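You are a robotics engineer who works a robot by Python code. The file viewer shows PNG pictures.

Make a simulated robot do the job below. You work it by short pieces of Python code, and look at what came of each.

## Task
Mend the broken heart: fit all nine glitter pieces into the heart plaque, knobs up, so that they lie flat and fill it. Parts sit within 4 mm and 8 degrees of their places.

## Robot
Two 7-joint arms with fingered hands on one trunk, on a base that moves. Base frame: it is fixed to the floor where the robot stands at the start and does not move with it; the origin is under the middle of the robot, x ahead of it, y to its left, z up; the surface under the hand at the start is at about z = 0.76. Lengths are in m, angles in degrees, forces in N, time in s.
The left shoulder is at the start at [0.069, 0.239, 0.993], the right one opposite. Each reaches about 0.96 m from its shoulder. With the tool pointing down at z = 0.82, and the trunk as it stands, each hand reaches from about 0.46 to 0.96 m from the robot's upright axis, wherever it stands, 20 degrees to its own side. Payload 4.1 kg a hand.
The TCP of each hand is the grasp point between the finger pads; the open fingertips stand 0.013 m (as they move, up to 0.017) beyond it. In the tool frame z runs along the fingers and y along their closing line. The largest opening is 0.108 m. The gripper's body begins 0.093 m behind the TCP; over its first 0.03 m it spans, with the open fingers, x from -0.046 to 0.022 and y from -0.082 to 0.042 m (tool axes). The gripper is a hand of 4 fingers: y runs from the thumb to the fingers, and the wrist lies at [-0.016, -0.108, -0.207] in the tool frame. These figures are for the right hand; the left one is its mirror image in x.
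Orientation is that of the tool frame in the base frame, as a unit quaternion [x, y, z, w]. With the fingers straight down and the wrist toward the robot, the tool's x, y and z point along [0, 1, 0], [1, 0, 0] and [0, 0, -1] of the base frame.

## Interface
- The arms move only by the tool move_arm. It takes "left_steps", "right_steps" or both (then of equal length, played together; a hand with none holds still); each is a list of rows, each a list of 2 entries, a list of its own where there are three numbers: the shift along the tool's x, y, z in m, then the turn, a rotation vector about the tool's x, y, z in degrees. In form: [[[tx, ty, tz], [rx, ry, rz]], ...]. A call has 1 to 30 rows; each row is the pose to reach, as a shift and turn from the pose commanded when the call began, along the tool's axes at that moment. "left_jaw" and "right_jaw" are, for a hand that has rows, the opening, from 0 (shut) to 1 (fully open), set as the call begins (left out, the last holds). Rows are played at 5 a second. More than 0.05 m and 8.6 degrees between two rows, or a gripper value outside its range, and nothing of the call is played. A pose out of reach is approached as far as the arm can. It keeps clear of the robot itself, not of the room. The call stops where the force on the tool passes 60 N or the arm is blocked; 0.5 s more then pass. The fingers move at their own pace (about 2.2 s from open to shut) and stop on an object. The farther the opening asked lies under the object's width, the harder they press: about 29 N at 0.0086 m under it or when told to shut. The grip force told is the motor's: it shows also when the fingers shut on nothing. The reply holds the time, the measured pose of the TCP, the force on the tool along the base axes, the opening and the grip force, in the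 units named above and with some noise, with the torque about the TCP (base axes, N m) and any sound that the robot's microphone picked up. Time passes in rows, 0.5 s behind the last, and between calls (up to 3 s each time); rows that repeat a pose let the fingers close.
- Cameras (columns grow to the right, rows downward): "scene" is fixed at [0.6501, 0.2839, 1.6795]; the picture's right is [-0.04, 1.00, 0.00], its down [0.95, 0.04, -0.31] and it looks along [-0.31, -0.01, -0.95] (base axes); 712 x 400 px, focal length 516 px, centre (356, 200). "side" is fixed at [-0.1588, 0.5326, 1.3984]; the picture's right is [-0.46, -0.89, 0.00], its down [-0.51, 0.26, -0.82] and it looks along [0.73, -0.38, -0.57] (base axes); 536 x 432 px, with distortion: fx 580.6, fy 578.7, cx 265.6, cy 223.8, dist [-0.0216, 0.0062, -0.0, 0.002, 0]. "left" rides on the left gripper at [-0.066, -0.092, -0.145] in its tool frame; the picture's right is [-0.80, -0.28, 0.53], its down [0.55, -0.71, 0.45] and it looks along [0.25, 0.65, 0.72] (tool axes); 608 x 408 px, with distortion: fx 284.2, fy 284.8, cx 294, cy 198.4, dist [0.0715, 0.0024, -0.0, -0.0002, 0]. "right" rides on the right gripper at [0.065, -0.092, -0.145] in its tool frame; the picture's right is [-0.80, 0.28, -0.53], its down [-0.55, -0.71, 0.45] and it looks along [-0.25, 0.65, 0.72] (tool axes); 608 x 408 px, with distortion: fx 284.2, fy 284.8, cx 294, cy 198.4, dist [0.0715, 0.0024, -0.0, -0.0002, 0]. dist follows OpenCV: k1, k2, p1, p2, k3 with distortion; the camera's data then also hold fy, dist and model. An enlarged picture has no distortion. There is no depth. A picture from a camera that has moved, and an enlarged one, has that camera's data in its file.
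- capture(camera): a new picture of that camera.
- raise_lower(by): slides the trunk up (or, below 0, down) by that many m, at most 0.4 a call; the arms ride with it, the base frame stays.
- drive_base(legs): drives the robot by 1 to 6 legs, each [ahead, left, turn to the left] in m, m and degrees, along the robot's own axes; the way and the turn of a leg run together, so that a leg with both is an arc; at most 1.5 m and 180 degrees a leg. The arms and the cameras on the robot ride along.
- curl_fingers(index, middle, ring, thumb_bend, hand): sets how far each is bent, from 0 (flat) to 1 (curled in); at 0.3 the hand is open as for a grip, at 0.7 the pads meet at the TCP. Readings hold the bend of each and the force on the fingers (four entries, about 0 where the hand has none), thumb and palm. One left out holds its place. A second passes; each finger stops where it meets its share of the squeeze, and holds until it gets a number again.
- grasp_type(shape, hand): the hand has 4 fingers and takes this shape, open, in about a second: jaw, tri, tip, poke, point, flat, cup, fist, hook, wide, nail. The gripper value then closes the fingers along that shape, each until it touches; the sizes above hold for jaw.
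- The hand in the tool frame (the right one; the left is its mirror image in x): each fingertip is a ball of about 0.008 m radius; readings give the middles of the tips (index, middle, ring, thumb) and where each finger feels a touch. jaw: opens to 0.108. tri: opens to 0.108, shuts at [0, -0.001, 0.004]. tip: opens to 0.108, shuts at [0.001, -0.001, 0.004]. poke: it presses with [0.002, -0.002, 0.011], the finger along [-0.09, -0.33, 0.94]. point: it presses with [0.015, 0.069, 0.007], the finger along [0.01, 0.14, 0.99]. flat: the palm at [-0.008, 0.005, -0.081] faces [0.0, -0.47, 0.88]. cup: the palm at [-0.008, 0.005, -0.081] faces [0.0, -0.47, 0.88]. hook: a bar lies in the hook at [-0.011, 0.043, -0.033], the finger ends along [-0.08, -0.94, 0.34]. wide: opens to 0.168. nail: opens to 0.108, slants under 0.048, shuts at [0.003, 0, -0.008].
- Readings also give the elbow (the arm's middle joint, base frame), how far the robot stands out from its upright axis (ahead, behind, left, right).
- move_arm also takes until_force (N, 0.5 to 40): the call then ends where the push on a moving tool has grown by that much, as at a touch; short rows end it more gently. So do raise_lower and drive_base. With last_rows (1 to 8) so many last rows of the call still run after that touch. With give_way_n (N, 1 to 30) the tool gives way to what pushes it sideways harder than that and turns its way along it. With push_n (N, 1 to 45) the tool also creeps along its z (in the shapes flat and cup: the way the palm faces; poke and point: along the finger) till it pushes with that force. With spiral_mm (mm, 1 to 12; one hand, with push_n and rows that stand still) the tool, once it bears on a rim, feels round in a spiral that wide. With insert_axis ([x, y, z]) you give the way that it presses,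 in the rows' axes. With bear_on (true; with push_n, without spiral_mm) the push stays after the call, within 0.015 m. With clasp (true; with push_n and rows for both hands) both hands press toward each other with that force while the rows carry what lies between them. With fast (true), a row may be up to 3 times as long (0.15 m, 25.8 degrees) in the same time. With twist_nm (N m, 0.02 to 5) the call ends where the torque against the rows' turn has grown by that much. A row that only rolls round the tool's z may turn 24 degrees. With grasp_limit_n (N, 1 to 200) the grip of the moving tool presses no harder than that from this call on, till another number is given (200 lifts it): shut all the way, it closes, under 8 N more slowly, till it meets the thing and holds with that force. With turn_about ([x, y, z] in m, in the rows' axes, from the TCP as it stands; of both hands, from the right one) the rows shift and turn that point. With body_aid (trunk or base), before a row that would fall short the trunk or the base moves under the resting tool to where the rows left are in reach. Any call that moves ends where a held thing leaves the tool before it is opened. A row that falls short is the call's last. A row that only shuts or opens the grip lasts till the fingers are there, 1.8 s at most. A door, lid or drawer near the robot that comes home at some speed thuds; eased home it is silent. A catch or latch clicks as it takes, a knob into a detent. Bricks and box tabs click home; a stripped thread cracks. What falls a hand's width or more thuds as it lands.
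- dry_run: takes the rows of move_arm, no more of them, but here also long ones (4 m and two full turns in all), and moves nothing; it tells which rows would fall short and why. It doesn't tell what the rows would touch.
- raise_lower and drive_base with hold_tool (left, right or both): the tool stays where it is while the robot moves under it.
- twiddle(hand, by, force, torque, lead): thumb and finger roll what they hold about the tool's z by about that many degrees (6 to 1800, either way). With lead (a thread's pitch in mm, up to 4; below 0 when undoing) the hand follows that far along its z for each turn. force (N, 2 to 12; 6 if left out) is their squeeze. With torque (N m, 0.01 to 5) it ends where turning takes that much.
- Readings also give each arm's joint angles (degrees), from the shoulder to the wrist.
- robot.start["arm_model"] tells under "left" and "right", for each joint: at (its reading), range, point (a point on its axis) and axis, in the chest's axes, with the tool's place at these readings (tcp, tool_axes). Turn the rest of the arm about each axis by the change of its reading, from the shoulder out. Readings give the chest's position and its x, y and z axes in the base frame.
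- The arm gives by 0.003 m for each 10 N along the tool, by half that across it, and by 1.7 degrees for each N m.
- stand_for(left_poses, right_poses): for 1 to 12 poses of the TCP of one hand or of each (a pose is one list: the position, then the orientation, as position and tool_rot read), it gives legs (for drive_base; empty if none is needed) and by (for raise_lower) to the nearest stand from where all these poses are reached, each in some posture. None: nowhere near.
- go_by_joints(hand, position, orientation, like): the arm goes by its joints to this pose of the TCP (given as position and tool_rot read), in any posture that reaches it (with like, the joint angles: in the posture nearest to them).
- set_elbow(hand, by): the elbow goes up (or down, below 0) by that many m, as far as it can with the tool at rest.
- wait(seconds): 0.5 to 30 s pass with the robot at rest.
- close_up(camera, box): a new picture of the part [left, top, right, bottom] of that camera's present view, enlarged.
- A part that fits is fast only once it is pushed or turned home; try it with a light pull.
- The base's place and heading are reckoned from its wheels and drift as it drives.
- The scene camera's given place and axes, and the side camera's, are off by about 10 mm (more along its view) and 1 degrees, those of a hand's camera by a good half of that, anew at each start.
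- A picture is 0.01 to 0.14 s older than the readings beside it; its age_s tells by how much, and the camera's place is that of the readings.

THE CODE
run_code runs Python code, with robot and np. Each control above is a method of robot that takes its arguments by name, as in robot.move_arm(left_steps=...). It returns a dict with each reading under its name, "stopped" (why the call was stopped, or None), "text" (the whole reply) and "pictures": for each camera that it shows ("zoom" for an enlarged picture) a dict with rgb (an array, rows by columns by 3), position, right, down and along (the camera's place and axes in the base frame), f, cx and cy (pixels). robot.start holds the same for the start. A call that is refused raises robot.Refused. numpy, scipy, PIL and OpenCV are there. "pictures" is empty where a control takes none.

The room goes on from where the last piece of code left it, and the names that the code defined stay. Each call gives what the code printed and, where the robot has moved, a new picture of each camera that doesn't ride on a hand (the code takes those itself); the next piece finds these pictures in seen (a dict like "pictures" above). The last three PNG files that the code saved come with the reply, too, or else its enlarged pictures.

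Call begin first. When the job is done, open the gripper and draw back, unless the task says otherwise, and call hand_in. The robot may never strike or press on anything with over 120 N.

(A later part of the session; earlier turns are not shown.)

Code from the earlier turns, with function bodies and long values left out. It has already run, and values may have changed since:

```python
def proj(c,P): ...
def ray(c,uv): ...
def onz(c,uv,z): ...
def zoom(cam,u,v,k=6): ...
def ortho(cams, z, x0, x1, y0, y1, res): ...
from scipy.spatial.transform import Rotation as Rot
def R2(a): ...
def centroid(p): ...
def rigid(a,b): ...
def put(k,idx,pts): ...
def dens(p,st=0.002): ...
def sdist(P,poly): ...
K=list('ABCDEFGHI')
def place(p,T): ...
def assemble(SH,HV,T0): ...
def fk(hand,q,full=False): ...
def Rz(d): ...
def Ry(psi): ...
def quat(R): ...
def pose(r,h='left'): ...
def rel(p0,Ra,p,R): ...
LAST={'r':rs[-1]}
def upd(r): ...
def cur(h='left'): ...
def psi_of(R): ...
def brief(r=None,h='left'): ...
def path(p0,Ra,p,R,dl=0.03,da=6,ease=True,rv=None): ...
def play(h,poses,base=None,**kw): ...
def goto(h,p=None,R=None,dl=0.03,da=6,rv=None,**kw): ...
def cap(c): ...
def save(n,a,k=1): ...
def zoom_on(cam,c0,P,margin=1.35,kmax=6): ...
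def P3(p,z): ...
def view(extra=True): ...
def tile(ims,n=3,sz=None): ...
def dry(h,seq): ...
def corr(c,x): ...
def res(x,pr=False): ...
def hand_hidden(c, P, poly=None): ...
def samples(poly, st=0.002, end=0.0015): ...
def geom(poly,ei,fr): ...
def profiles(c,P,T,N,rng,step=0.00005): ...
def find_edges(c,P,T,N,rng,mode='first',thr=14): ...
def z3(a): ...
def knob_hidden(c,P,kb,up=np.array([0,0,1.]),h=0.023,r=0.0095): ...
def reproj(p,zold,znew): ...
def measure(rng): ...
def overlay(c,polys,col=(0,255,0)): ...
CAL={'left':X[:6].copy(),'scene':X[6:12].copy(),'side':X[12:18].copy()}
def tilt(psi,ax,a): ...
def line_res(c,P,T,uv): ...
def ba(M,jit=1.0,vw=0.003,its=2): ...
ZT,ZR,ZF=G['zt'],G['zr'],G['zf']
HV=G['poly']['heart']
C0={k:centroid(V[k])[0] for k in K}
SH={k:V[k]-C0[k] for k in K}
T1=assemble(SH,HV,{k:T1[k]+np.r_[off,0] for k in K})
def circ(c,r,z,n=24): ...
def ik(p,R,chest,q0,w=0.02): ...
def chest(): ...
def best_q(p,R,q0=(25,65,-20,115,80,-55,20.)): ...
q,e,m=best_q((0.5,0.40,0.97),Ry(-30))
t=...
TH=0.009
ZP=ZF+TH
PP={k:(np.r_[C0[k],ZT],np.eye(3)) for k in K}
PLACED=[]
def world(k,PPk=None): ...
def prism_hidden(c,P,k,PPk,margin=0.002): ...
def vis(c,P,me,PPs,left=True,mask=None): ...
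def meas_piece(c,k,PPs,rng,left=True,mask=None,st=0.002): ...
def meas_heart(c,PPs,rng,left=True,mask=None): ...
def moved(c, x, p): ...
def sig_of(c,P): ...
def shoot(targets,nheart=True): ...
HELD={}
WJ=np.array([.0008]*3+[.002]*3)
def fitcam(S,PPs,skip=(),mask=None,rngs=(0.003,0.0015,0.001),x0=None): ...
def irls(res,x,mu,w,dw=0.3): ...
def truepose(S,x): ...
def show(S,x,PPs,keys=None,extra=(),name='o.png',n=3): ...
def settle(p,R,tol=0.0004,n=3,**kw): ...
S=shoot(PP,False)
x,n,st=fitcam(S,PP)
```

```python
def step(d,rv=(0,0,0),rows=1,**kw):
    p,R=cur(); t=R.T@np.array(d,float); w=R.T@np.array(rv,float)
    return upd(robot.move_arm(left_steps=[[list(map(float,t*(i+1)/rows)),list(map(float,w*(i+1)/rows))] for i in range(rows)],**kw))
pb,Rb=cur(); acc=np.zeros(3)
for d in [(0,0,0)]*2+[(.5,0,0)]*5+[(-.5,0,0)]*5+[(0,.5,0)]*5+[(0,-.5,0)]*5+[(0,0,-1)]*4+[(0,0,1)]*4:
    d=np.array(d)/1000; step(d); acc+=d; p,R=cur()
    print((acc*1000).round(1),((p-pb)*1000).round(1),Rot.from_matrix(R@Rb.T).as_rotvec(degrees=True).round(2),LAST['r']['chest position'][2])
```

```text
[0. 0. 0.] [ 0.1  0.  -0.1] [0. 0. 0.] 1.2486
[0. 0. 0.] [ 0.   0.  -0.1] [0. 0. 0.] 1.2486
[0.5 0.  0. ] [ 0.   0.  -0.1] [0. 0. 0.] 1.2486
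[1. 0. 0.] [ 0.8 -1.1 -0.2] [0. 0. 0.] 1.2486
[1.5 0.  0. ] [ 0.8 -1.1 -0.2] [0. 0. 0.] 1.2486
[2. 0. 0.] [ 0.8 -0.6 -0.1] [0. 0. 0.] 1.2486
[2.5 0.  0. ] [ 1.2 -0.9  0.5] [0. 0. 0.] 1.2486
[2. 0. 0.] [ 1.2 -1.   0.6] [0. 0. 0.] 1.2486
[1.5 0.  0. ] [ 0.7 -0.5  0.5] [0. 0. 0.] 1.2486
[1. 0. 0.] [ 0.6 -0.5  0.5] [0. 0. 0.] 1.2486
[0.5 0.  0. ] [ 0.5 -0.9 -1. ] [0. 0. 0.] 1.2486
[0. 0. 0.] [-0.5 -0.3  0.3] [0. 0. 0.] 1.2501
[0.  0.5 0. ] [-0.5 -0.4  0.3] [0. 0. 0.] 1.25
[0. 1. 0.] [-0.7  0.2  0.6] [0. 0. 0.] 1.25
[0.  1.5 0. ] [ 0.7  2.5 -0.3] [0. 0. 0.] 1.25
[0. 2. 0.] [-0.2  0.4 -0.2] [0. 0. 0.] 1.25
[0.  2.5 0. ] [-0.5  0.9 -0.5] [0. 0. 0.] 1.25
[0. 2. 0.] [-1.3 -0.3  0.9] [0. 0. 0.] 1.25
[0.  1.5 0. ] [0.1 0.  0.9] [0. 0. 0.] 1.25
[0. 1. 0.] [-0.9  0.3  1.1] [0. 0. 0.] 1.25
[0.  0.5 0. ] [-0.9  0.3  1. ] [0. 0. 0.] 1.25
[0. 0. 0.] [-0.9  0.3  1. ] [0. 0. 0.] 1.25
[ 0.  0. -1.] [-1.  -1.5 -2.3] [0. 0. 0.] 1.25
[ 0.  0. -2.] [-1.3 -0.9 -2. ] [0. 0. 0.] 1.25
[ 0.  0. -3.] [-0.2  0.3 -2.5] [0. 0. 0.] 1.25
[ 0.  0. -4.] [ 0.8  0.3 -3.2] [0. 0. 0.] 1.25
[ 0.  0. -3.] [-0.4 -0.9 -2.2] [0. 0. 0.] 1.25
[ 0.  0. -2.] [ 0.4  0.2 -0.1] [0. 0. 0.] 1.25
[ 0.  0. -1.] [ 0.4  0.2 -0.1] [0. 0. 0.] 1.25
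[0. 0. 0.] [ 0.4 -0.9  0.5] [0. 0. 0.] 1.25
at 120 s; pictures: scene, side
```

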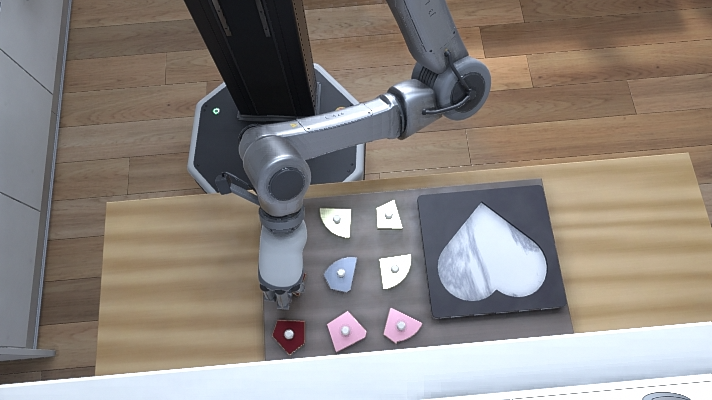

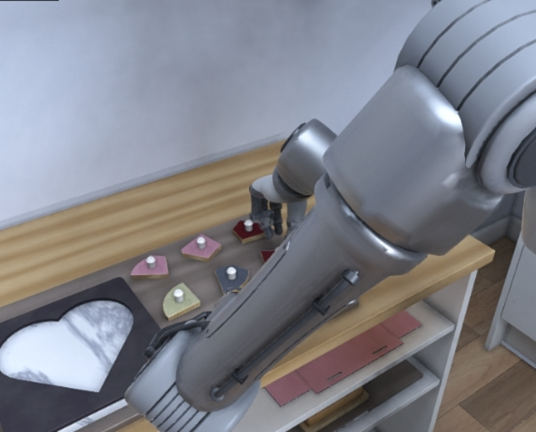

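```python
acc=np.zeros(3); base=None
for d in [(0,0,0)]+[(.5,0,0)]*4+[(0,.5,0)]*4+[(0,0,-1)]*3+[(-2,0,0),(0,-2,0),(0,0,3)]:
    d=np.array(d)/1000; step(d); acc+=d
    S=shoot({k:PP[k] for k in 'DEGI'},False); x,n,st=fitcam(S,PP); pt,Rt=truepose(S,x); p,R=S['pose']
    if base is None: base=(p,pt,Rt)
    print((acc*1000).round(1),'read',((p-base[0])*1000).round(1),'cam',((pt-base[1])*1000).round(2),Rot.from_matrix(Rt@base[2].T).as_rotvec(degrees=True).round(2))
save('o.png',S['z']['D'])
```

```text
[0. 0. 0.] read [0. 0. 0.] cam [0. 0. 0.] [0. 0. 0.]
[0.5 0.  0. ] read [0. 0. 0.] cam [-0.02  0.03  0.01] [ 0.  0. -0.]
[1. 0. 0.] read [ 1.6  0.2 -0.6] cam [ 1.78 -0.58 -0.81] [ 0.04  0.01 -0.08]
[1.5 0.  0. ] read [ 0.9  0.1 -0.1] cam [ 2.06 -1.07 -0.48] [-0.01  0.02 -0.18]
[2. 0. 0.] read [ 0.8  0.1 -0.1] cam [ 1.95 -1.06 -0.53] [-0.01  0.02 -0.19]
[2.  0.5 0. ] read [ 0.9  1.5 -1.5] cam [ 2.52  0.83 -1.76] [ 0.01 -0.01 -0.08]
[2. 1. 0.] read [ 0.9  1.4 -1.5] cam [ 2.51  0.68 -1.82] [ 0.   -0.01 -0.07]
[2.  1.5 0. ] read [ 0.9  1.4 -1.5] cam [ 2.51  0.69 -1.84] [ 0.   -0.01 -0.08]
[2. 2. 0.] read [-0.1  4.2 -0.3] cam [1.38 3.95 0.53] [ 0.06 -0.07 -0.12]
[ 2.  2. -1.] read [ 1.9  4.2 -1. ] cam [ 3.34  3.33 -0.42] [ 0.02 -0.04 -0.06]
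[ 2.  2. -2.] read [ 1.4  2.7 -1.1] cam [ 1.95  1.72 -1.96] [-0.01 -0.01 -0.12]
[ 2.  2. -3.] read [ 1.5  2.2 -2.6] cam [ 2.12  1.17 -2.48] [ 0.04 -0.   -0.17]
[ 0.  2. -3.] read [-0.2  2.1 -2.6] cam [ 0.58  1.25 -1.99] [ 0.08 -0.02 -0.11]
[ 0.  0. -3.] read [-2.8 -0.2 -2. ] cam [-1.16 -0.96 -2.05] [ 0.08 -0.01 -0.08]
[0. 0. 0.] read [-0.7  0.7  0.9] cam [ 1.15 -0.6   1.64] [ 0.06 -0.05 -0.17]
at 134 s; pictures: scene, side, o.png
```

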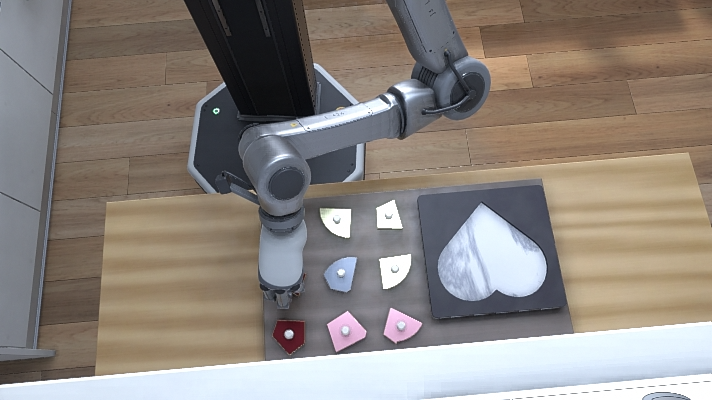

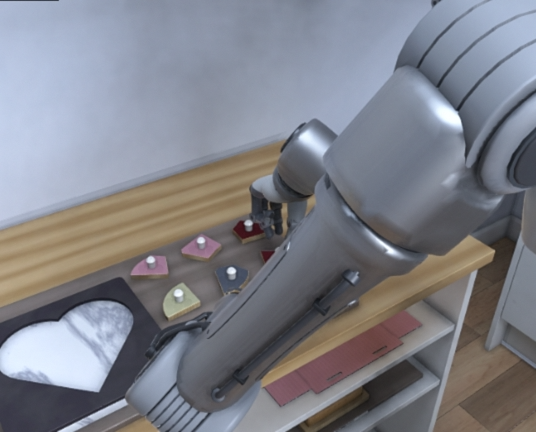

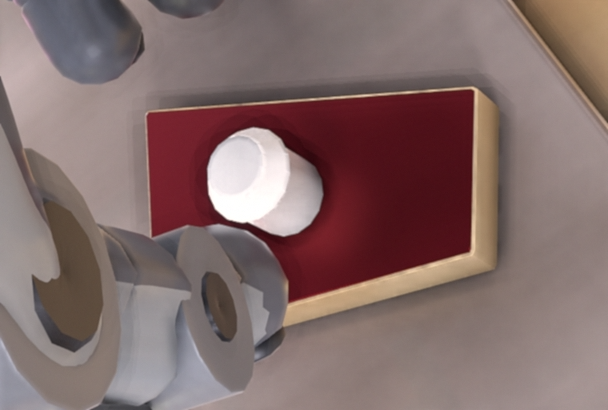

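```python
KOFF=np.array([0.0003,0.0015,0])
def look(keys=None,heart=False,mask=None):
    S=shoot({k:PP[k] for k in (keys or K)},heart); x,n,st=fitcam(S,PP,mask=mask); S['x']=x; S['true']=truepose(S,x); return S
def aim_knob(k,z,psi,tol=0.0008,n=5):
    for i in range(n):
        S=look(); pt,Rt=S['true']; want=np.r_[PP[k][0][:2],z]-Rt@KOFF; want[2]=z; e=want-pt
        rv=Rot.from_matrix(Ry(psi)@Rt.T).as_rotvec(degrees=True)
        print('  aim err',(e*1000).round(1),rv.round(2))
        if np.linalg.norm(e[:2])<tol and np.linalg.norm(rv)<0.6: break
        if i<n-1: step(np.r_[e[:2]*(1 if i==0 else 0.7),0],rv*(np.linalg.norm(rv)>0.3),rows=2)
    return S
S=aim_knob('D',0.818,0); pt,Rt=S['true']; brief()
r=upd(robot.raise_lower(by=float(0.7962-pt[2]),until_force=4)); brief()
S=look(); print(S['true'][0].round(4),PP['D'][0].round(4))
a=S['z']['D']
r=upd(robot.move_arm(left_steps=[[[0,0,0],[0,0,0]]]*8,left_jaw=0.0,grasp_limit_n=8)); brief(); print(r['text'])
S2=shoot({k:PP[k] for k in K},False)
save('o.png',tile([a,S2['z']['D'],S['full'],S2['full']],2),1.3)
```

```text
aim err [-0.7  0.1 -4.2] [-0.33 -0.25  0.05]
left p [0.5123 0.1461 0.8214] psi 0.2 z-axis [-0.006  0.006 -1.   ] F [0.1, 0.5, -1.3] open 0.035 gf 0.1 q [16.3, 31.9, -49.5, 123.8, 1.1, -88.4, 60.6] elb [0.203, 0.4138, 0.9347] chest z 1.25 stopped None
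left p [0.5116 0.1443 0.7955] psi 0.2 z-axis [-0.006  0.006 -1.   ] F [-0.8, 0.4, 0.4] open 0.035 gf 0.0 q [16.2, 32.0, -49.8, 123.6, 1.1, -88.1, 60.8] elb [0.1959, 0.4144, 0.9115] chest z 1.2266 stopped None
[0.5121 0.1453 0.7952] [0.5146 0.1467 0.7832]
left p [0.5115 0.1442 0.7955] psi 0.2 z-axis [-0.006  0.006 -1.   ] F [-0.1, 0.7, -0.1] open 0.0045 gf 7.3 q [16.2, 32.0, -49.8, 123.6, 1.0, -88.1, 60.8] elb [0.1959, 0.4144, 0.9115] chest z 1.2266 stopped None
    ["left joints allow a turn about the tool's z of: [310.0, -60.0]"]
t: 140.8
left_position: [0.5115, 0.1442, 0.7955]
left_tool_rot: [0.706, 0.708, 0.0, -0.004]
left_force: [-0.1, 0.7, -0.1]
left_mean force: [0.08, 0.02, 0.09]
left_ft_torque: [-0.01, -0.02, 0.02]
left_opening: 0.0045
left_gripper_force: 7.3
left_shape: tri
left_bend: [0.7, 0.7, 1.0, 0.66]
left_finger forces: [2.9, 3.7, 0.1, 0.1, 6.8, 0.0]
left_fingertips: [[-0.0093, 0.005, 0.0032], [0.0093, 0.009, 0.004], [0.0265, -0.0056, -0.0704], [-0.0011, -0.0134, 0.0029]]
left_touch: [[-0.0033, 0.0031, 0.0012], [0.0066, 0.0051, 0.0029], -, [0.0003, -0.0094, 0.0032]]
left_joint angles: [16.2, 32.0, -49.8, 123.6, 1.0, -88.1, 60.8]
left_elbow: [0.1959, 0.4144, 0.9115]
right_position: [0.519, -0.1732, 1.0832]
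right_tool_rot: [0.707, 0.707, 0.0, -0.001]
right_force: [-0.5, -0.4, 0.3]
right_mean force: [0.08, -0.07, 0.01]
right_ft_torque: [0.05, 0.0, -0.01]
right_opening: 0.1077
right_gripper_force: 0.1
right_shape: jaw
right_bend: [0.3, 0.3, 0.3, 0.3]
right_finger forces: [0.1, 0.0, 0.0, 0.0, 0.0, 0.0]
right_fingertips: [[0.0088, 0.0611, 0.0043], [-0.0102, 0.0627, 0.0038], [-0.0276, 0.0624, 0.0011], [-0.0069, -0.0615, 0.0022]]
right_joint angles: [83.9, 70.5, -65.6, 127.2, -112.5, 82.1, -102.6]
right_elbow: [0.3415, -0.5134, 1.3166]
left joints allow a turn about the tool's z of: [310.0, -60.0]
trunk travel left (down, up): [-0.73, 0.21]
robot x, y, heading: [-0.0022, -0.0014, -0.1]
stands out: [0.6, 0.289, 0.495, 0.584]
chest position: [0.0037, 0.0004, 1.2266]
chest axes: [[1.0, 0.0, -0.0033], [0.0, 1.0, 0.0003], [0.0033, -0.0003, 1.0]]
at 141 s; pictures: scene, side, o.png
```

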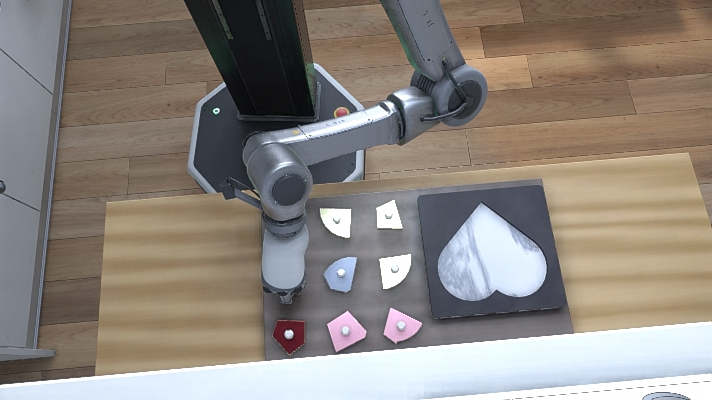

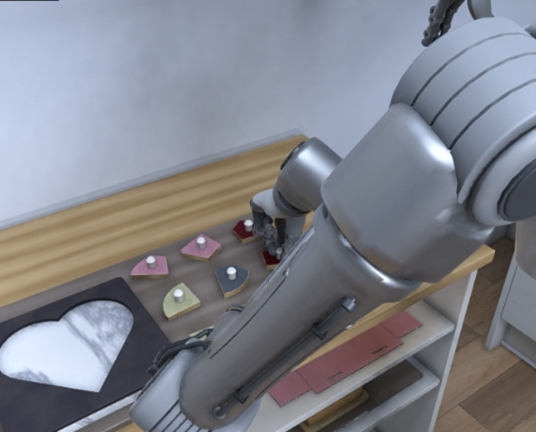

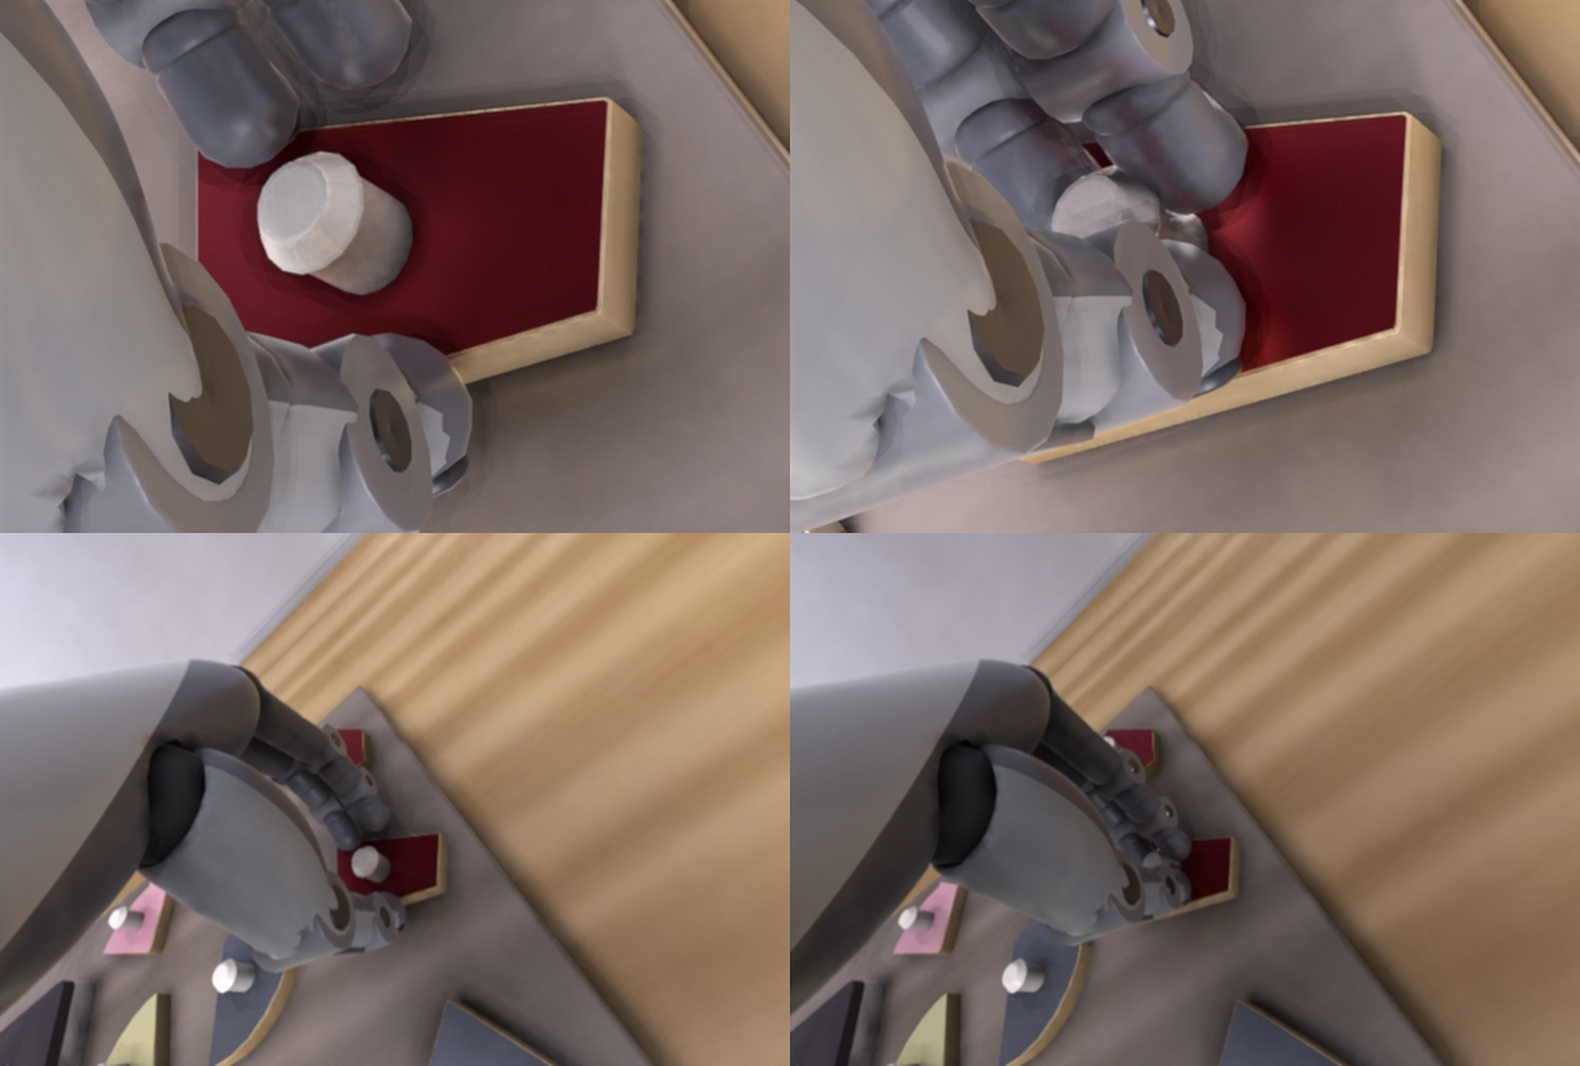

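```python
GRIPPOLY=np.array([(0,108),(145,90),(190,96),(215,116),(262,146),(280,175),(298,200),(302,224),(313,235),(312,252),(310,265),(311,284),(298,292),(275,298),(250,306),(222,322),(205,324),(188,312),(108,270),(0,378)],float)
def fitheld(S,x,k,pp0,PPs,w,rngs=(0.004,0.002,0.0012,0.001),others=(),mask=GRIPPOLY):
    # pose of piece k from its top edges; pp0 is also the prior, w its widths
    y=np.zeros(6); o0,Rp0=pp0
    def pp(y): return (o0+y[:3],Rot.from_rotvec(y[3:]).as_matrix()@Rp0)
    cams=[(moved(S['z'][k],x,S['pose'][0]),True)]+[(c,False) for c in others]
    for rng in rngs:
        Q=dict(PPs); Q[k]=pp(y); Ms=[]
        for c,lf in cams:
            P,T,uv=meas_piece(c,k,Q,rng,lf,mask,st=0.0015)
            if not lf and 'sel' in c and len(P):
                g=c['sel'](c,P@Q[k][1].T+Q[k][0],Q[k]); P,T,uv=P[g],T[g],uv[g]
            if len(P)>2: Ms.append((c,P,T,uv,sig_of(c,o0[None])))
        def res(y):
            o_,R=pp(y); return np.concatenate([line_res(c,P@R.T+o_,T@R.T,uv)/s for c,P,T,uv,s in Ms])
        y,cov,r=irls(res,y,np.zeros(6),np.array(w))
    return pp(y),dict(n=[len(m[1]) for m in Ms],med=np.median(np.abs(r)).round(2),sd_mm=(np.sqrt(np.diag(cov))[:3]*1000).round(2),sd_deg=np.degrees(np.sqrt(np.diag(cov))[3:]).round(2),y=np.r_[y[:3]*1000,np.degrees(y[3:])].round(2))
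def to_tool(tp,pp): return (tp[1].T@(pp[0]-tp[0]),tp[1].T@pp[1])
def from_tool(tp,h): return (tp[1]@h[0]+tp[0],tp[1]@h[1])
def ppstr(pp): return 'o %s yaw %.2f tilt %s'%(pp[0].round(4),np.degrees(np.arctan2(pp[1][1,0],pp[1][0,0])),np.degrees(pp[1][:2,2]).round(2))
x2,n,st=fitcam(S2,PP,skip=('D',),mask=GRIPPOLY,x0=S['x']); print(x2*1000,S['x']*1000,n)
pp,info=fitheld(S2,S['x'],'D',PP['D'],PP,[.003,.003,.0003,.005,.005,.1]); print(ppstr(pp),info)
pp_free,info=fitheld(S2,S['x'],'D',pp,PP,[.003,.003,.003,.1,.1,.1]); print(ppstr(pp_free),info)
HELD={'k':'D','h':to_tool(truepose(S2,S['x']),pp)}; print(HELD)
r=upd(robot.raise_lower(by=0.03)); brief(); print(r['left_fingertips'],r['left_finger forces'])
PP['D']=from_tool(cur(),HELD['h'])
S3=shoot(PP,False); g=from_tool(S3['pose'],HELD['h'])
pp,info=fitheld(S3,np.zeros(6),'D',g,PP,[.003,.003,.003,.1,.1,.1]); print(ppstr(pp),info)
c=S3['z']['D']; d=dict(c); 
mp=onz(S3['full'],GRIPPOLY[3:-3],0.82)
save('o.png',tile([overlay(S2['z']['D'],[]),overlay(c,[world('D',pp),world('D',pp)-pp[1][:,2]*TH,mp]),zoom('scene',288,283,6),zoom('side',272,240,6)],2,(608,408)),1.4)
```

```text
[ 0.71010209  1.22238154 -0.33815426 -0.93599384  0.92044851 -1.660332  ] [ 0.61084252  1.09993327 -0.29738421 -0.91271074  1.30893451 -1.39592201] {'E': 25, 'G': 11, 'I': 37}
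o [0.5125 0.1465 0.7832] yaw -0.42 tilt [-0.03  0.02] {'n': [36], 'med': np.float64(0.1), 'sd_mm': array([0.27, 0.16, 0.29]), 'sd_deg': array([0.28, 0.28, 0.68]), 'y': array([-2.09, -0.18,  0.02, -0.02, -0.03, -0.42])}
o [0.5125 0.1466 0.7832] yaw -0.49 tilt [-0.51 -0.06] {'n': [36], 'med': np.float64(0.03), 'sd_mm': array([1.21, 0.51, 2.47]), 'sd_deg': array([2.84, 1.93, 1.08]), 'y': array([ 0.06,  0.03,  0.05,  0.08, -0.47, -0.07])}
{'k': 'D', 'h': (array([0.00107341, 0.00043555, 0.0120096 ]), array([[-0.0086979 ,  0.99994929,  0.00507641],
       [ 0.99993375,  0.00873582, -0.00749494],
       [-0.00753891,  0.00501088, -0.99995903]]))}
left p [0.5127 0.1456 0.8236] psi 0.2 z-axis [-0.006  0.006 -1.   ] F [-0.3, 0.3, -0.7] open 0.0034 gf 8.1 q [16.6, 32.0, -49.6, 123.9, 1.4, -88.6, 60.8] elb [0.2047, 0.4177, 0.9356] chest z 1.2514 stopped None
[[-0.0098, 0.0053, 0.004], [0.0084, 0.0093, 0.0046], [0.0264, -0.006, -0.0711], [-0.0011, -0.0134, 0.0029]] [2.3, 5.4, 0.0, 0.1, 8.4, 0.0]
o [0.5136 0.1443 0.8122] yaw -0.32 tilt [0.11 0.19] {'n': [36], 'med': np.float64(0.05), 'sd_mm': array([1.23, 0.52, 2.48]), 'sd_deg': array([2.78, 1.87, 1.08]), 'y': array([ 0.96, -2.4 ,  0.26, -0.23,  0.22,  0.02])}
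at 143 s; pictures: scene, side, o.png
```

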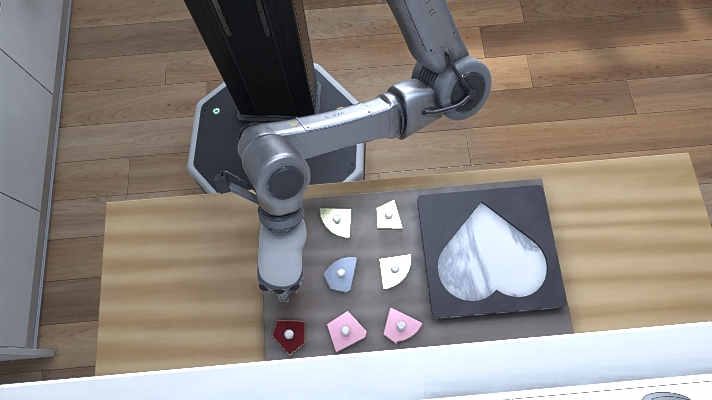

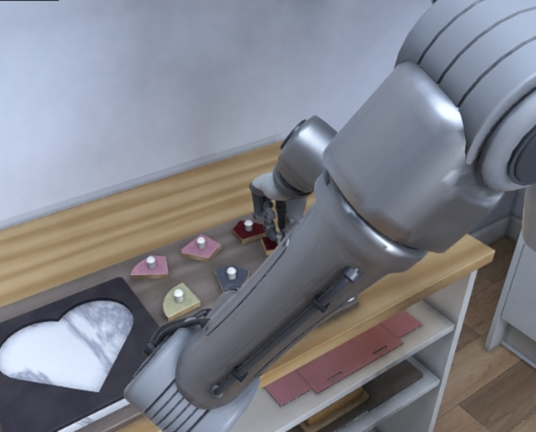

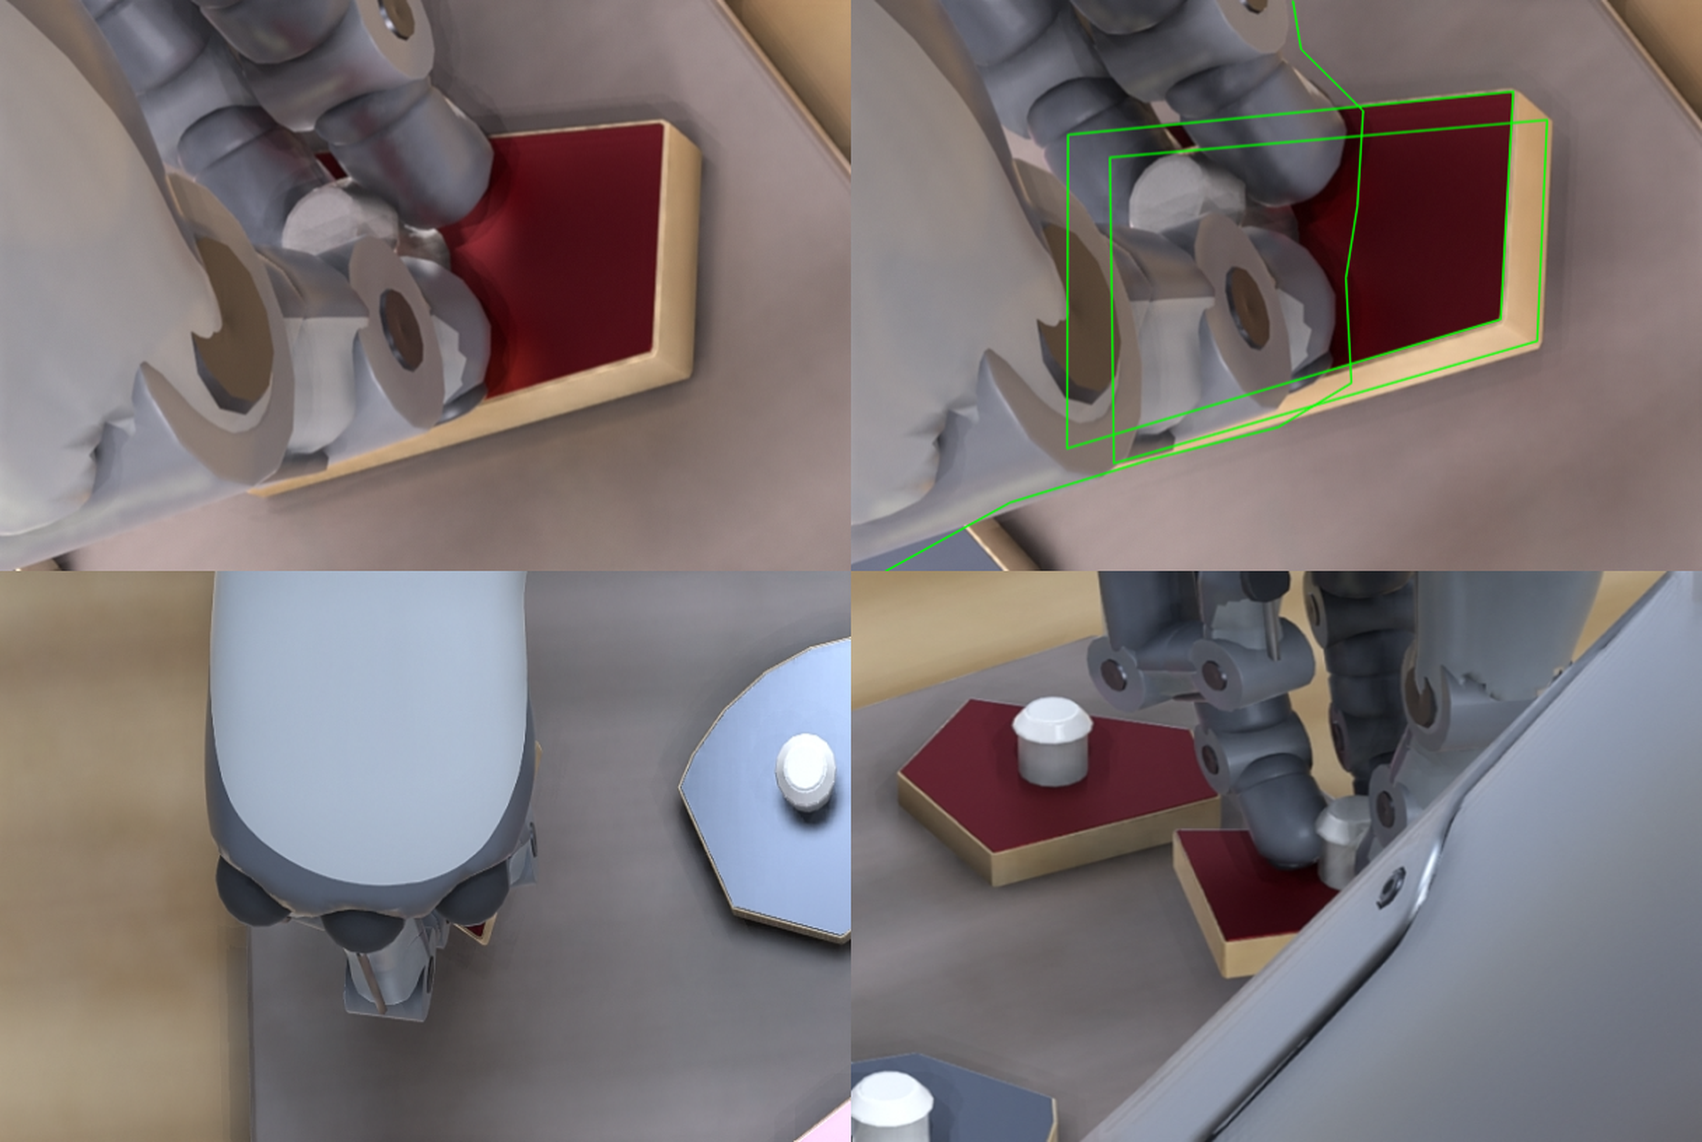

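```python
HELD['h']=to_tool(S3['pose'],pp); HELD['x']=np.zeros(6)
def yaw_of(R): return np.degrees(np.arctan2(R[1,0],R[0,0]))
def wrap(a): return (a+180)%360-180
def mheld(heart=True,w=(.002,.002,.0006,.012,.012,.05),rngs=(0.003,0.0015,0.001)):
    k=HELD['k']; PP[k]=from_tool(cur(),HELD['h'])
    S=shoot(PP,heart)
    # in-hand pose first (needs no world pose), then the camera against the fixed things
    g=from_tool(S['pose'],HELD['h']); pp,info=fitheld(S,np.zeros(6),k,g,{},w,rngs)
    HELD['h']=to_tool(S['pose'],pp); PP[k]=pp
    x,n,st=fitcam(S,PP,skip=(k,),mask=GRIPPOLY); S['x']=x; S['true']=truepose(S,x); PP[k]=from_tool(S['true'],HELD['h']); S['info']=info; S['n']=n; S['st']=st
    return S
def target(k,off=(0,0),z=None): return (np.r_[T1[k][:2]+np.array(off),ZP if z is None else z],Rz(np.degrees(T1[k][2])))
def err(k,tg): return tg[0]-PP[k][0], wrap(yaw_of(tg[1])-yaw_of(PP[k][1]))
def report(S,k=None):
    k=k or HELD['k']; e,a=err(k,target(k)); i=S['info']
    print('  %s off target mm'%k,(-e*1000).round(2),'yaw %.2f'%-a,'tilt',np.degrees(PP[k][1][:2,2]).round(2),'| n',i['n'],'med',i['med'],'dy',i['y'],'| cam',(S['x'][:3]*1000).round(1),S['n'],None if S['st'] is None else (S['st'][0].round(2),(S['st'][1][:3]*1000).round(2)),'F',S['r']['left_mean force'])
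def carry(k,z=0.818,off=(0,0),zs=0.865,turn=None):
    p,R=cur(); goto('left',np.r_[p[:2],zs],R)
    tg=target(k,off); p,R=cur(); d=wrap(yaw_of(tg[1])-yaw_of(from_tool((p,R),HELD['h'])[1]))
    if turn is not None and abs(d-turn)>180: d+=360*np.sign(turn-d)
    Rn=Ry(psi_of(R)+d); pn=tg[0]-Rn@HELD['h'][0]
    mid=[(p+(np.r_[pn[:2],zs]-p)*t,Ry(psi_of(R)+d*t)) for t in (0.33,0.66,1)]
    t=dry('left',mid+[(np.r_[pn[:2],0.805],Rn)]); print('turn %.1f to psi %.1f:'%(d,psi_of(Rn)),t)
    if 'every row' not in t: return False
    r=goto('left',np.r_[pn[:2],zs],Rn,rv=np.array([0,0,np.radians(d)]),dl=0.025,da=5); brief()
    if r['stopped']: return False
    goto('left',np.r_[pn[:2],z],Rn,dl=0.01); brief(); return True
carry('D',0.822,(0.003,0))
S=mheld(); report(S); show(S,S['x'],PP,extra=[zoom('scene',482,225,6)])
```

```text
turn -99.5 to psi -99.4: every row is in reach
left p [0.4082 0.484  0.8623] psi -99.4 z-axis [ 0.004  0.004 -1.   ] F [0.0, 0.2, -0.1] open 0.0051 gf 5.6 q [13.1, 87.2, -34.3, 105.0, 121.2, -66.3, -93.3] elb [0.1367, 0.6182, 1.2333] chest z 1.2566 stopped None
    ["left joints allow a turn about the tool's z of: [130.0, -50.0]"]
left p [0.4046 0.4823 0.8242] psi -99.4 z-axis [ 0.004  0.004 -1.   ] F [0.1, -0.4, -0.1] open 0.0051 gf 4.9 q [12.3, 83.2, -36.0, 102.5, 117.8, -65.2, -94.6] elb [0.1367, 0.6127, 1.2051] chest z 1.2566 stopped None
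    ["left joints allow a turn about the tool's z of: [130.0, -50.0]"]
  D off target mm [ 6.38 -0.7  15.89] yaw 1.24 tilt [-0.17 -0.35] | n [36] med 0.53 dy [ 4.21  0.4  -0.34  0.36 -0.43  1.28] | cam [-0.  -0.5  0.3] {'C': 20, 'I': 19, 'h0': 22, 'h1': 20, 'h2': 22} (np.float64(0.23), array([0.16, 0.19, 0.22])) F [-0.35, -0.28, 0.08]
at 152 s; pictures: scene, side, o.png
```

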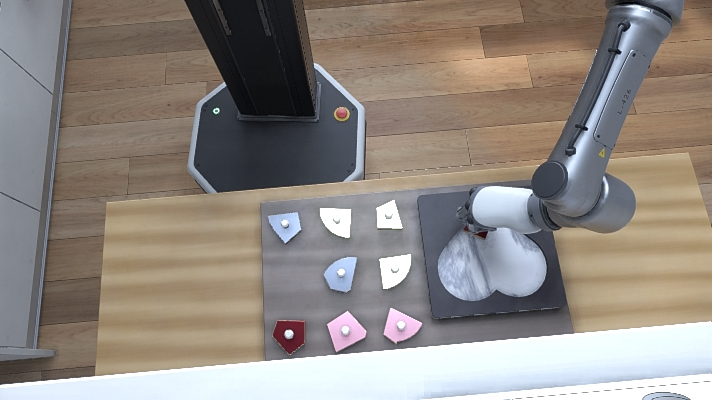

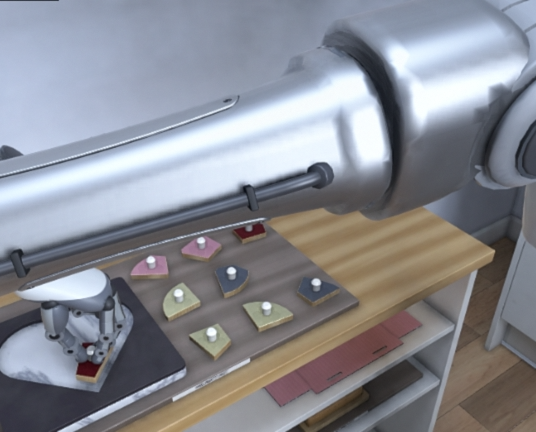

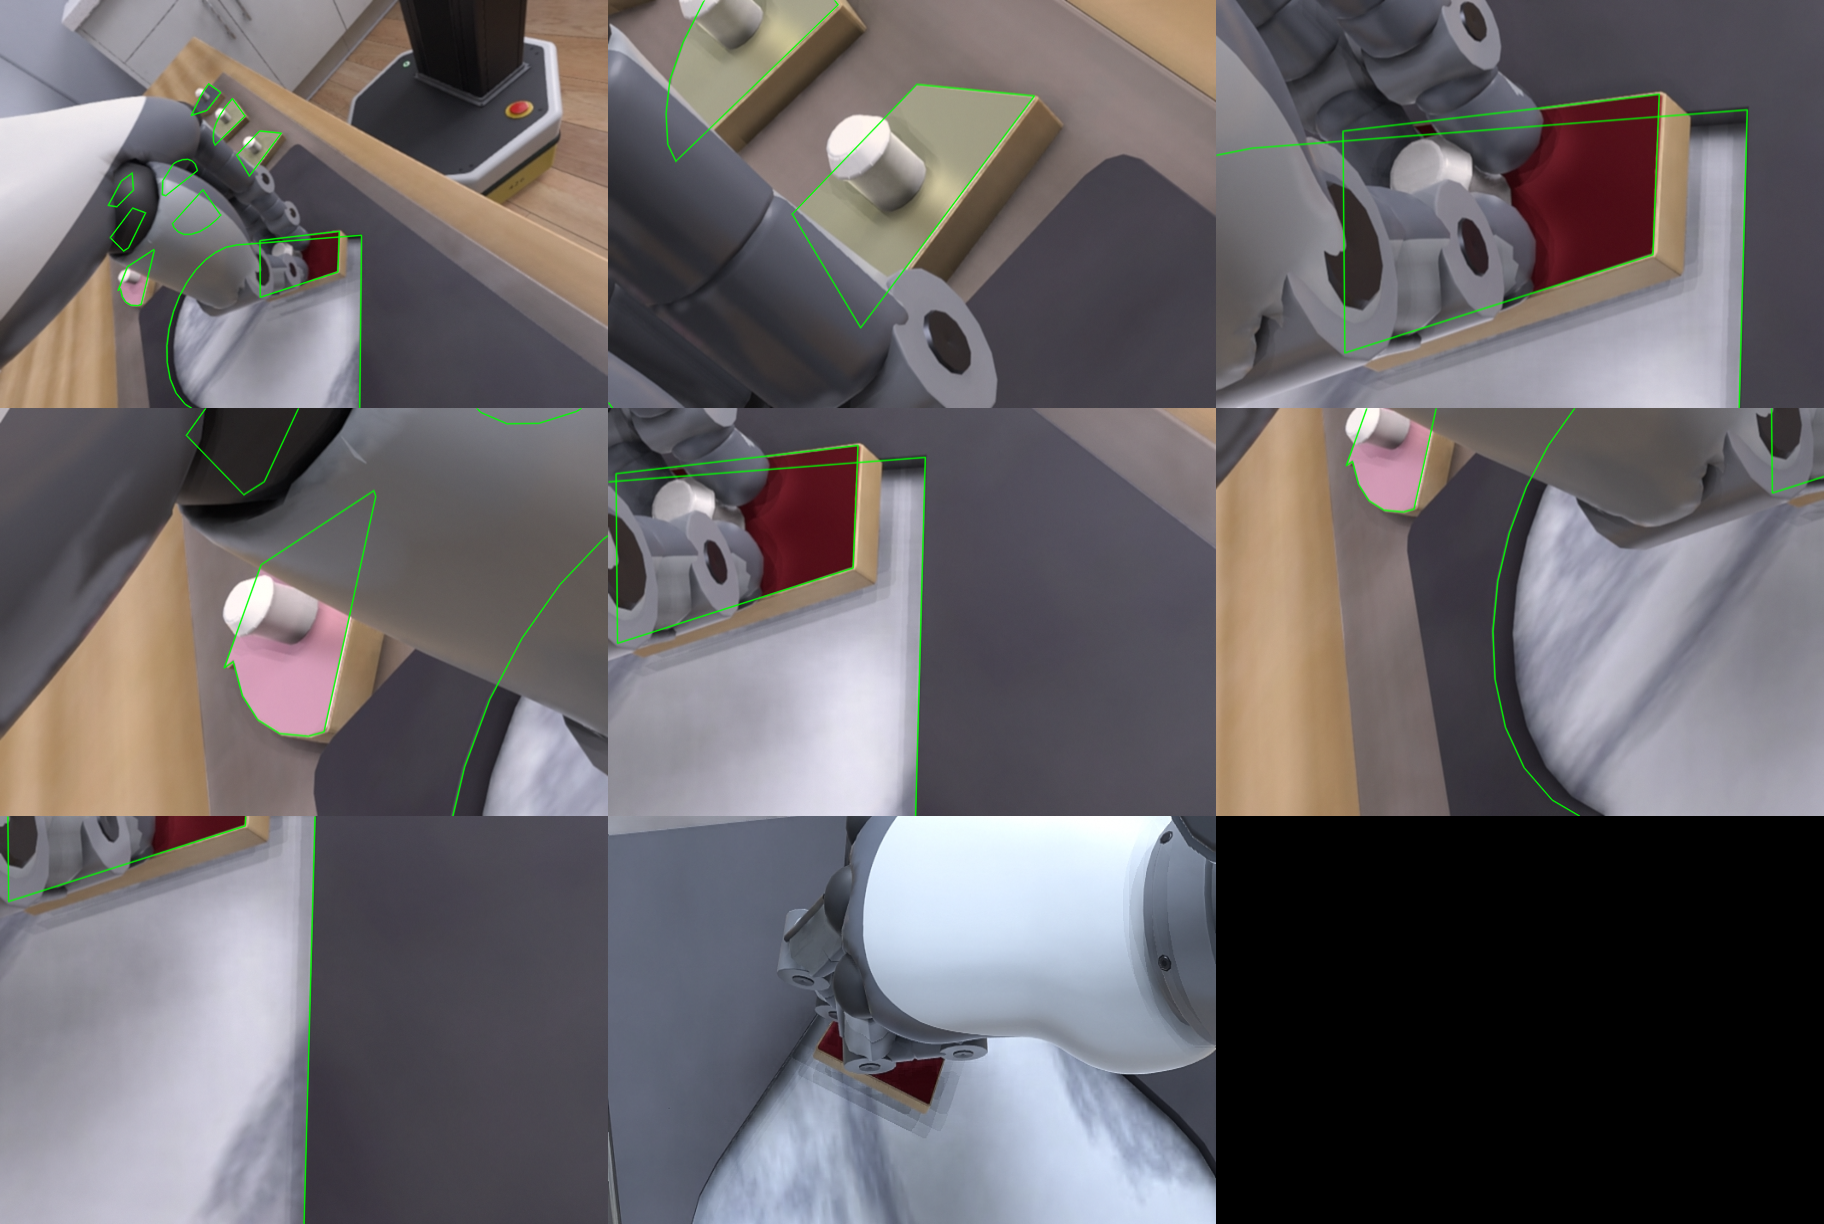

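```python
def fing(r=None):
    r=r or LAST['r']; print('   tips',(np.array(r['left_fingertips'])[[0,1,3]]*1000).round(1).tolist(),'ff',r['left_finger forces'],'touch',r.get('left_touch'),'gf',r['left_gripper_force'],'open',r['left_opening'])
for i in range(3):
    S=mheld(); report(S); fing(); print('   h',(HELD['h'][0]*1000).round(2))
save('o.png',tile([S['z']['D'],zoom('side',88,358,6)],2,(608,408)),1.4)
```

```text
D off target mm [ 6.63 -0.79 15.58] yaw 1.73 tilt [-0.56 -0.68] | n [36] med 0.4 dy [ 0.3  -0.12 -0.29  0.33 -0.4   0.47] | cam [-0.1 -0.4  0.3] {'C': 20, 'I': 19, 'h0': 22, 'h1': 20, 'h2': 22} (np.float64(0.18), array([0.16, 0.19, 0.22])) F [0.03, -0.06, -0.25]
   tips [[-9.1, 5.4, 4.0], [10.1, 8.2, 3.5], [-1.1, -13.4, 2.9]] ff [1.4, 4.2, 0.1, 0.0, 4.2, 0.0] touch [[-0.0051, 0.0029, 0.0019], [0.0063, 0.0041, 0.0029], None, [-0.0001, -0.008, 0.0012]] gf 5.6 open 0.0049
   h [ 3.08  0.37 12.38]
  D off target mm [ 6.66 -0.98 15.41] yaw 1.91 tilt [-0.87 -1.  ] | n [36] med 0.29 dy [ 0.12 -0.12 -0.21  0.28 -0.3   0.16] | cam [-0.2 -0.5  0.3] {'C': 20, 'I': 19, 'h0': 20, 'h1': 20, 'h2': 22} (np.float64(0.17), array([0.19, 0.21, 0.23])) F [-0.12, -0.1, -0.1]
   tips [[-9.1, 5.4, 4.0], [10.1, 8.2, 3.5], [-1.1, -13.4, 2.9]] ff [1.3, 4.0, 0.0, 0.0, 4.1, 0.1] touch [[-0.0054, 0.0035, 0.0017], [0.0057, 0.0042, 0.0032], None, [0.0, -0.0078, 0.0006]] gf 5.6 open 0.0054
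   h [ 3.21  0.47 12.59]
  D off target mm [ 6.56 -0.81 15.4 ] yaw 2.00 tilt [-0.84 -0.93] | n [36] med 0.11 dy [-0.09  0.2   0.02 -0.07  0.03  0.1 ] | cam [-0.2 -0.5  0.3] {'C': 20, 'I': 19, 'h0': 20, 'h1': 20, 'h2': 22} (np.float64(0.18), array([0.19, 0.21, 0.23])) F [-0.1, 0.17, -0.19]
   tips [[-9.1, 5.4, 4.0], [10.1, 8.2, 3.5], [-1.1, -13.4, 2.9]] ff [1.4, 4.4, 0.1, 0.0, 4.0, 0.0] touch [[-0.0047, 0.0031, 0.0021], [0.0057, 0.0039, 0.0026], None, [0.0001, -0.0076, 0.0015]] gf 4.9 open 0.004
   h [ 3.09  0.29 12.57]
at 154 s; pictures: scene, side, o.png
```

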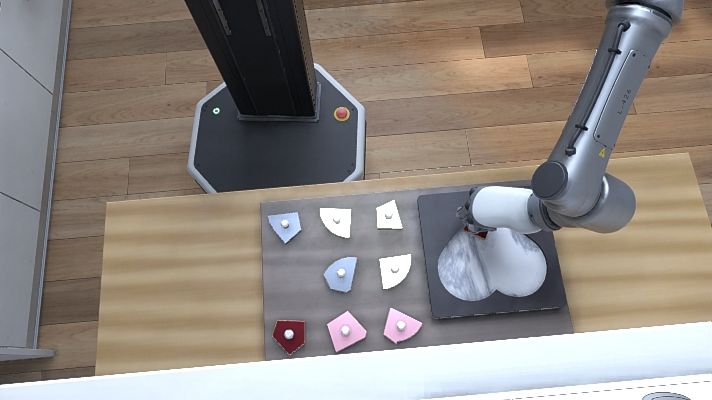

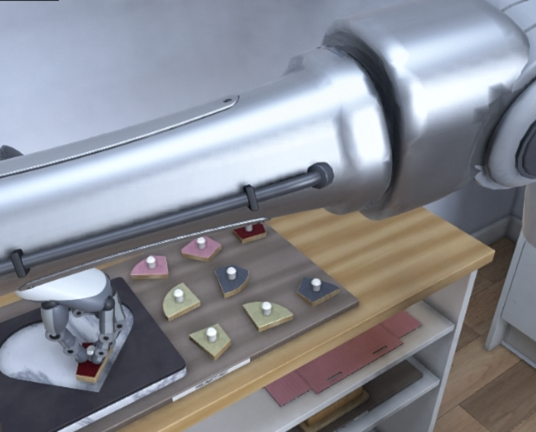

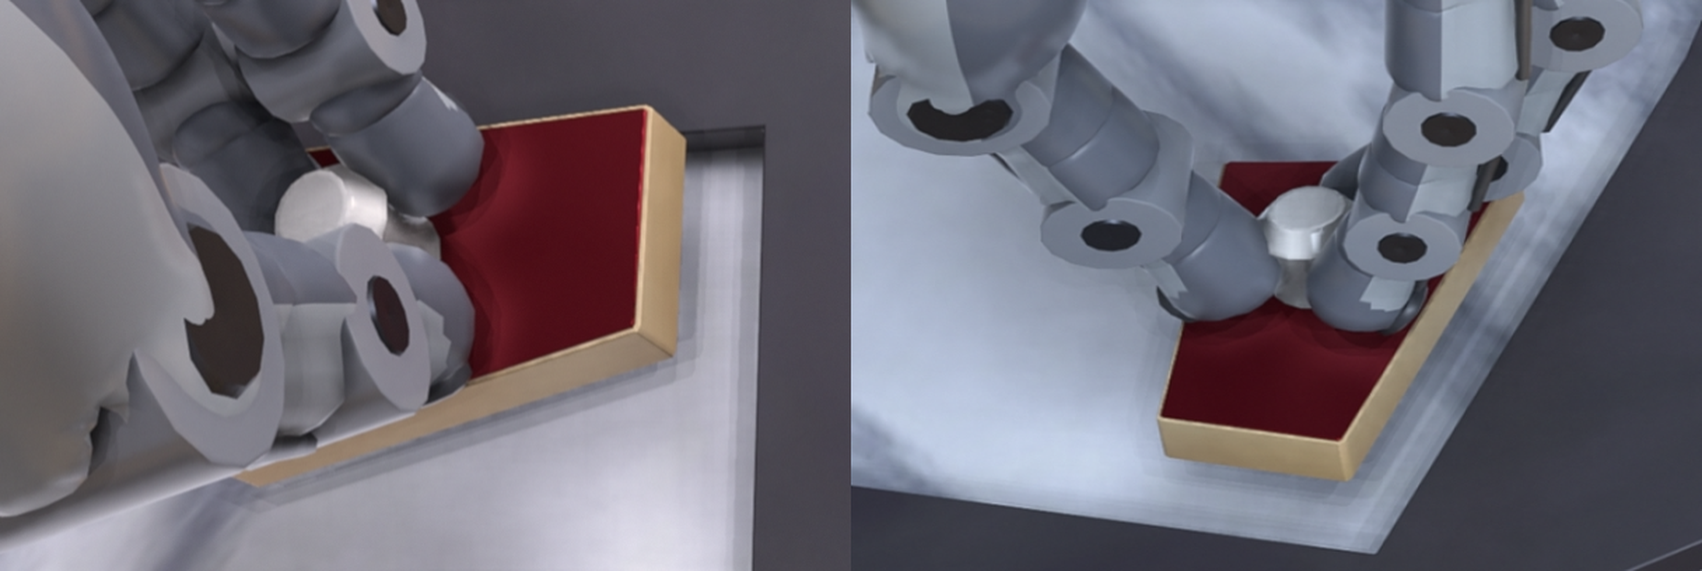

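```python
def calib_fixed(cam,keys,heartpts=()):
    c=corr(cap(cam),CAL[cam]); zs={}
    for k in keys:
        z=zoom_on(cam,c,world(k),1.5)
        if z is not None: zs[k]=z
    for i,P in enumerate(heartpts): uv=proj(c,np.array(P)); zs['h%d'%i]=zoom(cam,uv[0],uv[1],4)
    x=CAL[cam].copy()
    for rng in (0.005,0.003,0.0015,0.001):
        Ms=[]
        for k,raw in zs.items():
            c=corr(raw,x)
            if k[0]=='h': P,T,uv=meas_heart(c,PP,rng,False)
            else: P,T,uv=meas_piece(c,k,PP,rng,False); P=P@PP[k][1].T+PP[k][0]; T=T@PP[k][1].T
            if len(P)>3: Ms.append((raw,P,T,uv,sig_of(c,P)))
        x,cov,r=irls(lambda y:np.concatenate([line_res(corr(raw,y),P,T,uv)/s for raw,P,T,uv,s in Ms]),x,CAL[cam],np.array([.01]*3+[.02]*3))
    print(cam,(x[:3]*1000).round(1),np.degrees(x[3:]).round(2),'med',np.median(np.abs(r)),len(r)); return x,zs
xs,zs=calib_fixed('side','ABCEFHI',[(0.39,0.50,ZR),(0.48,0.59,ZR)]); CAL['side']=xs
def fixview(cam,P,k=6,PPs=None):
    c=corr(cap(cam),CAL[cam]); uv=proj(c,np.array(P)); z=corr(zoom(cam,uv[0],uv[1],k),CAL[cam])
    return z,overlay(z,[world(j,pp) for j,pp in (PPs or PP).items()]+[P3(HV,ZR)])
a=fixview('side',PP['D'][0])[1]; b=fixview('scene',PP['D'][0])[1]
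def correct(k,tg,dz=0,gain=1,level=True,**kw):
    e,a=err(k,tg); rv=np.array([0,0,a if abs(a)>0.3 else 0.])
    if level:
        n=PP[k][1][:,2]; t=np.degrees(np.cross(n,[0,0,1]))
        if np.linalg.norm(t)>0.8: rv[:2]=t[:2]
    # turn about the piece's centre
    lever=cur()[1]@HELD['h'][0]; d=np.r_[e[:2]*gain,dz]-np.cross(np.radians(rv),lever)
    return step(d,rv,rows=max(2,int(np.linalg.norm(d)/0.003)+1,int(np.linalg.norm(rv)/3)+1),**kw)
correct('D',target('D',(0.003,0.0005)),dz=-0.006)
S=mheld(); report(S)
save('o.png',tile([a,b,fixview('side',PP['D'][0])[1],overlay(moved(S['z']['D'],S['x'],S['pose'][0]),[world('D'),P3(HV,ZR)])],2,(608,450)),1.4)
```

```text
side [ 5.2  1.7 15.1] [-0.19  0.34 -0.06] med 0.35807538352015694 696
  D off target mm [3.94 0.32 8.16] yaw 0.08 tilt [0.45 0.26] | n [36] med 0.3 dy [ 0.08 -3.17  0.35 -0.15  0.3   0.18] | cam [-0.1  0.4 -0.4] {'C': 16, 'I': 23, 'h0': 22, 'h1': 20, 'h2': 21} (np.float64(0.13), array([0.19, 0.22, 0.23])) F [-0.08, -0.38, -0.32]
at 156 s; pictures: scene, side, o.png
```

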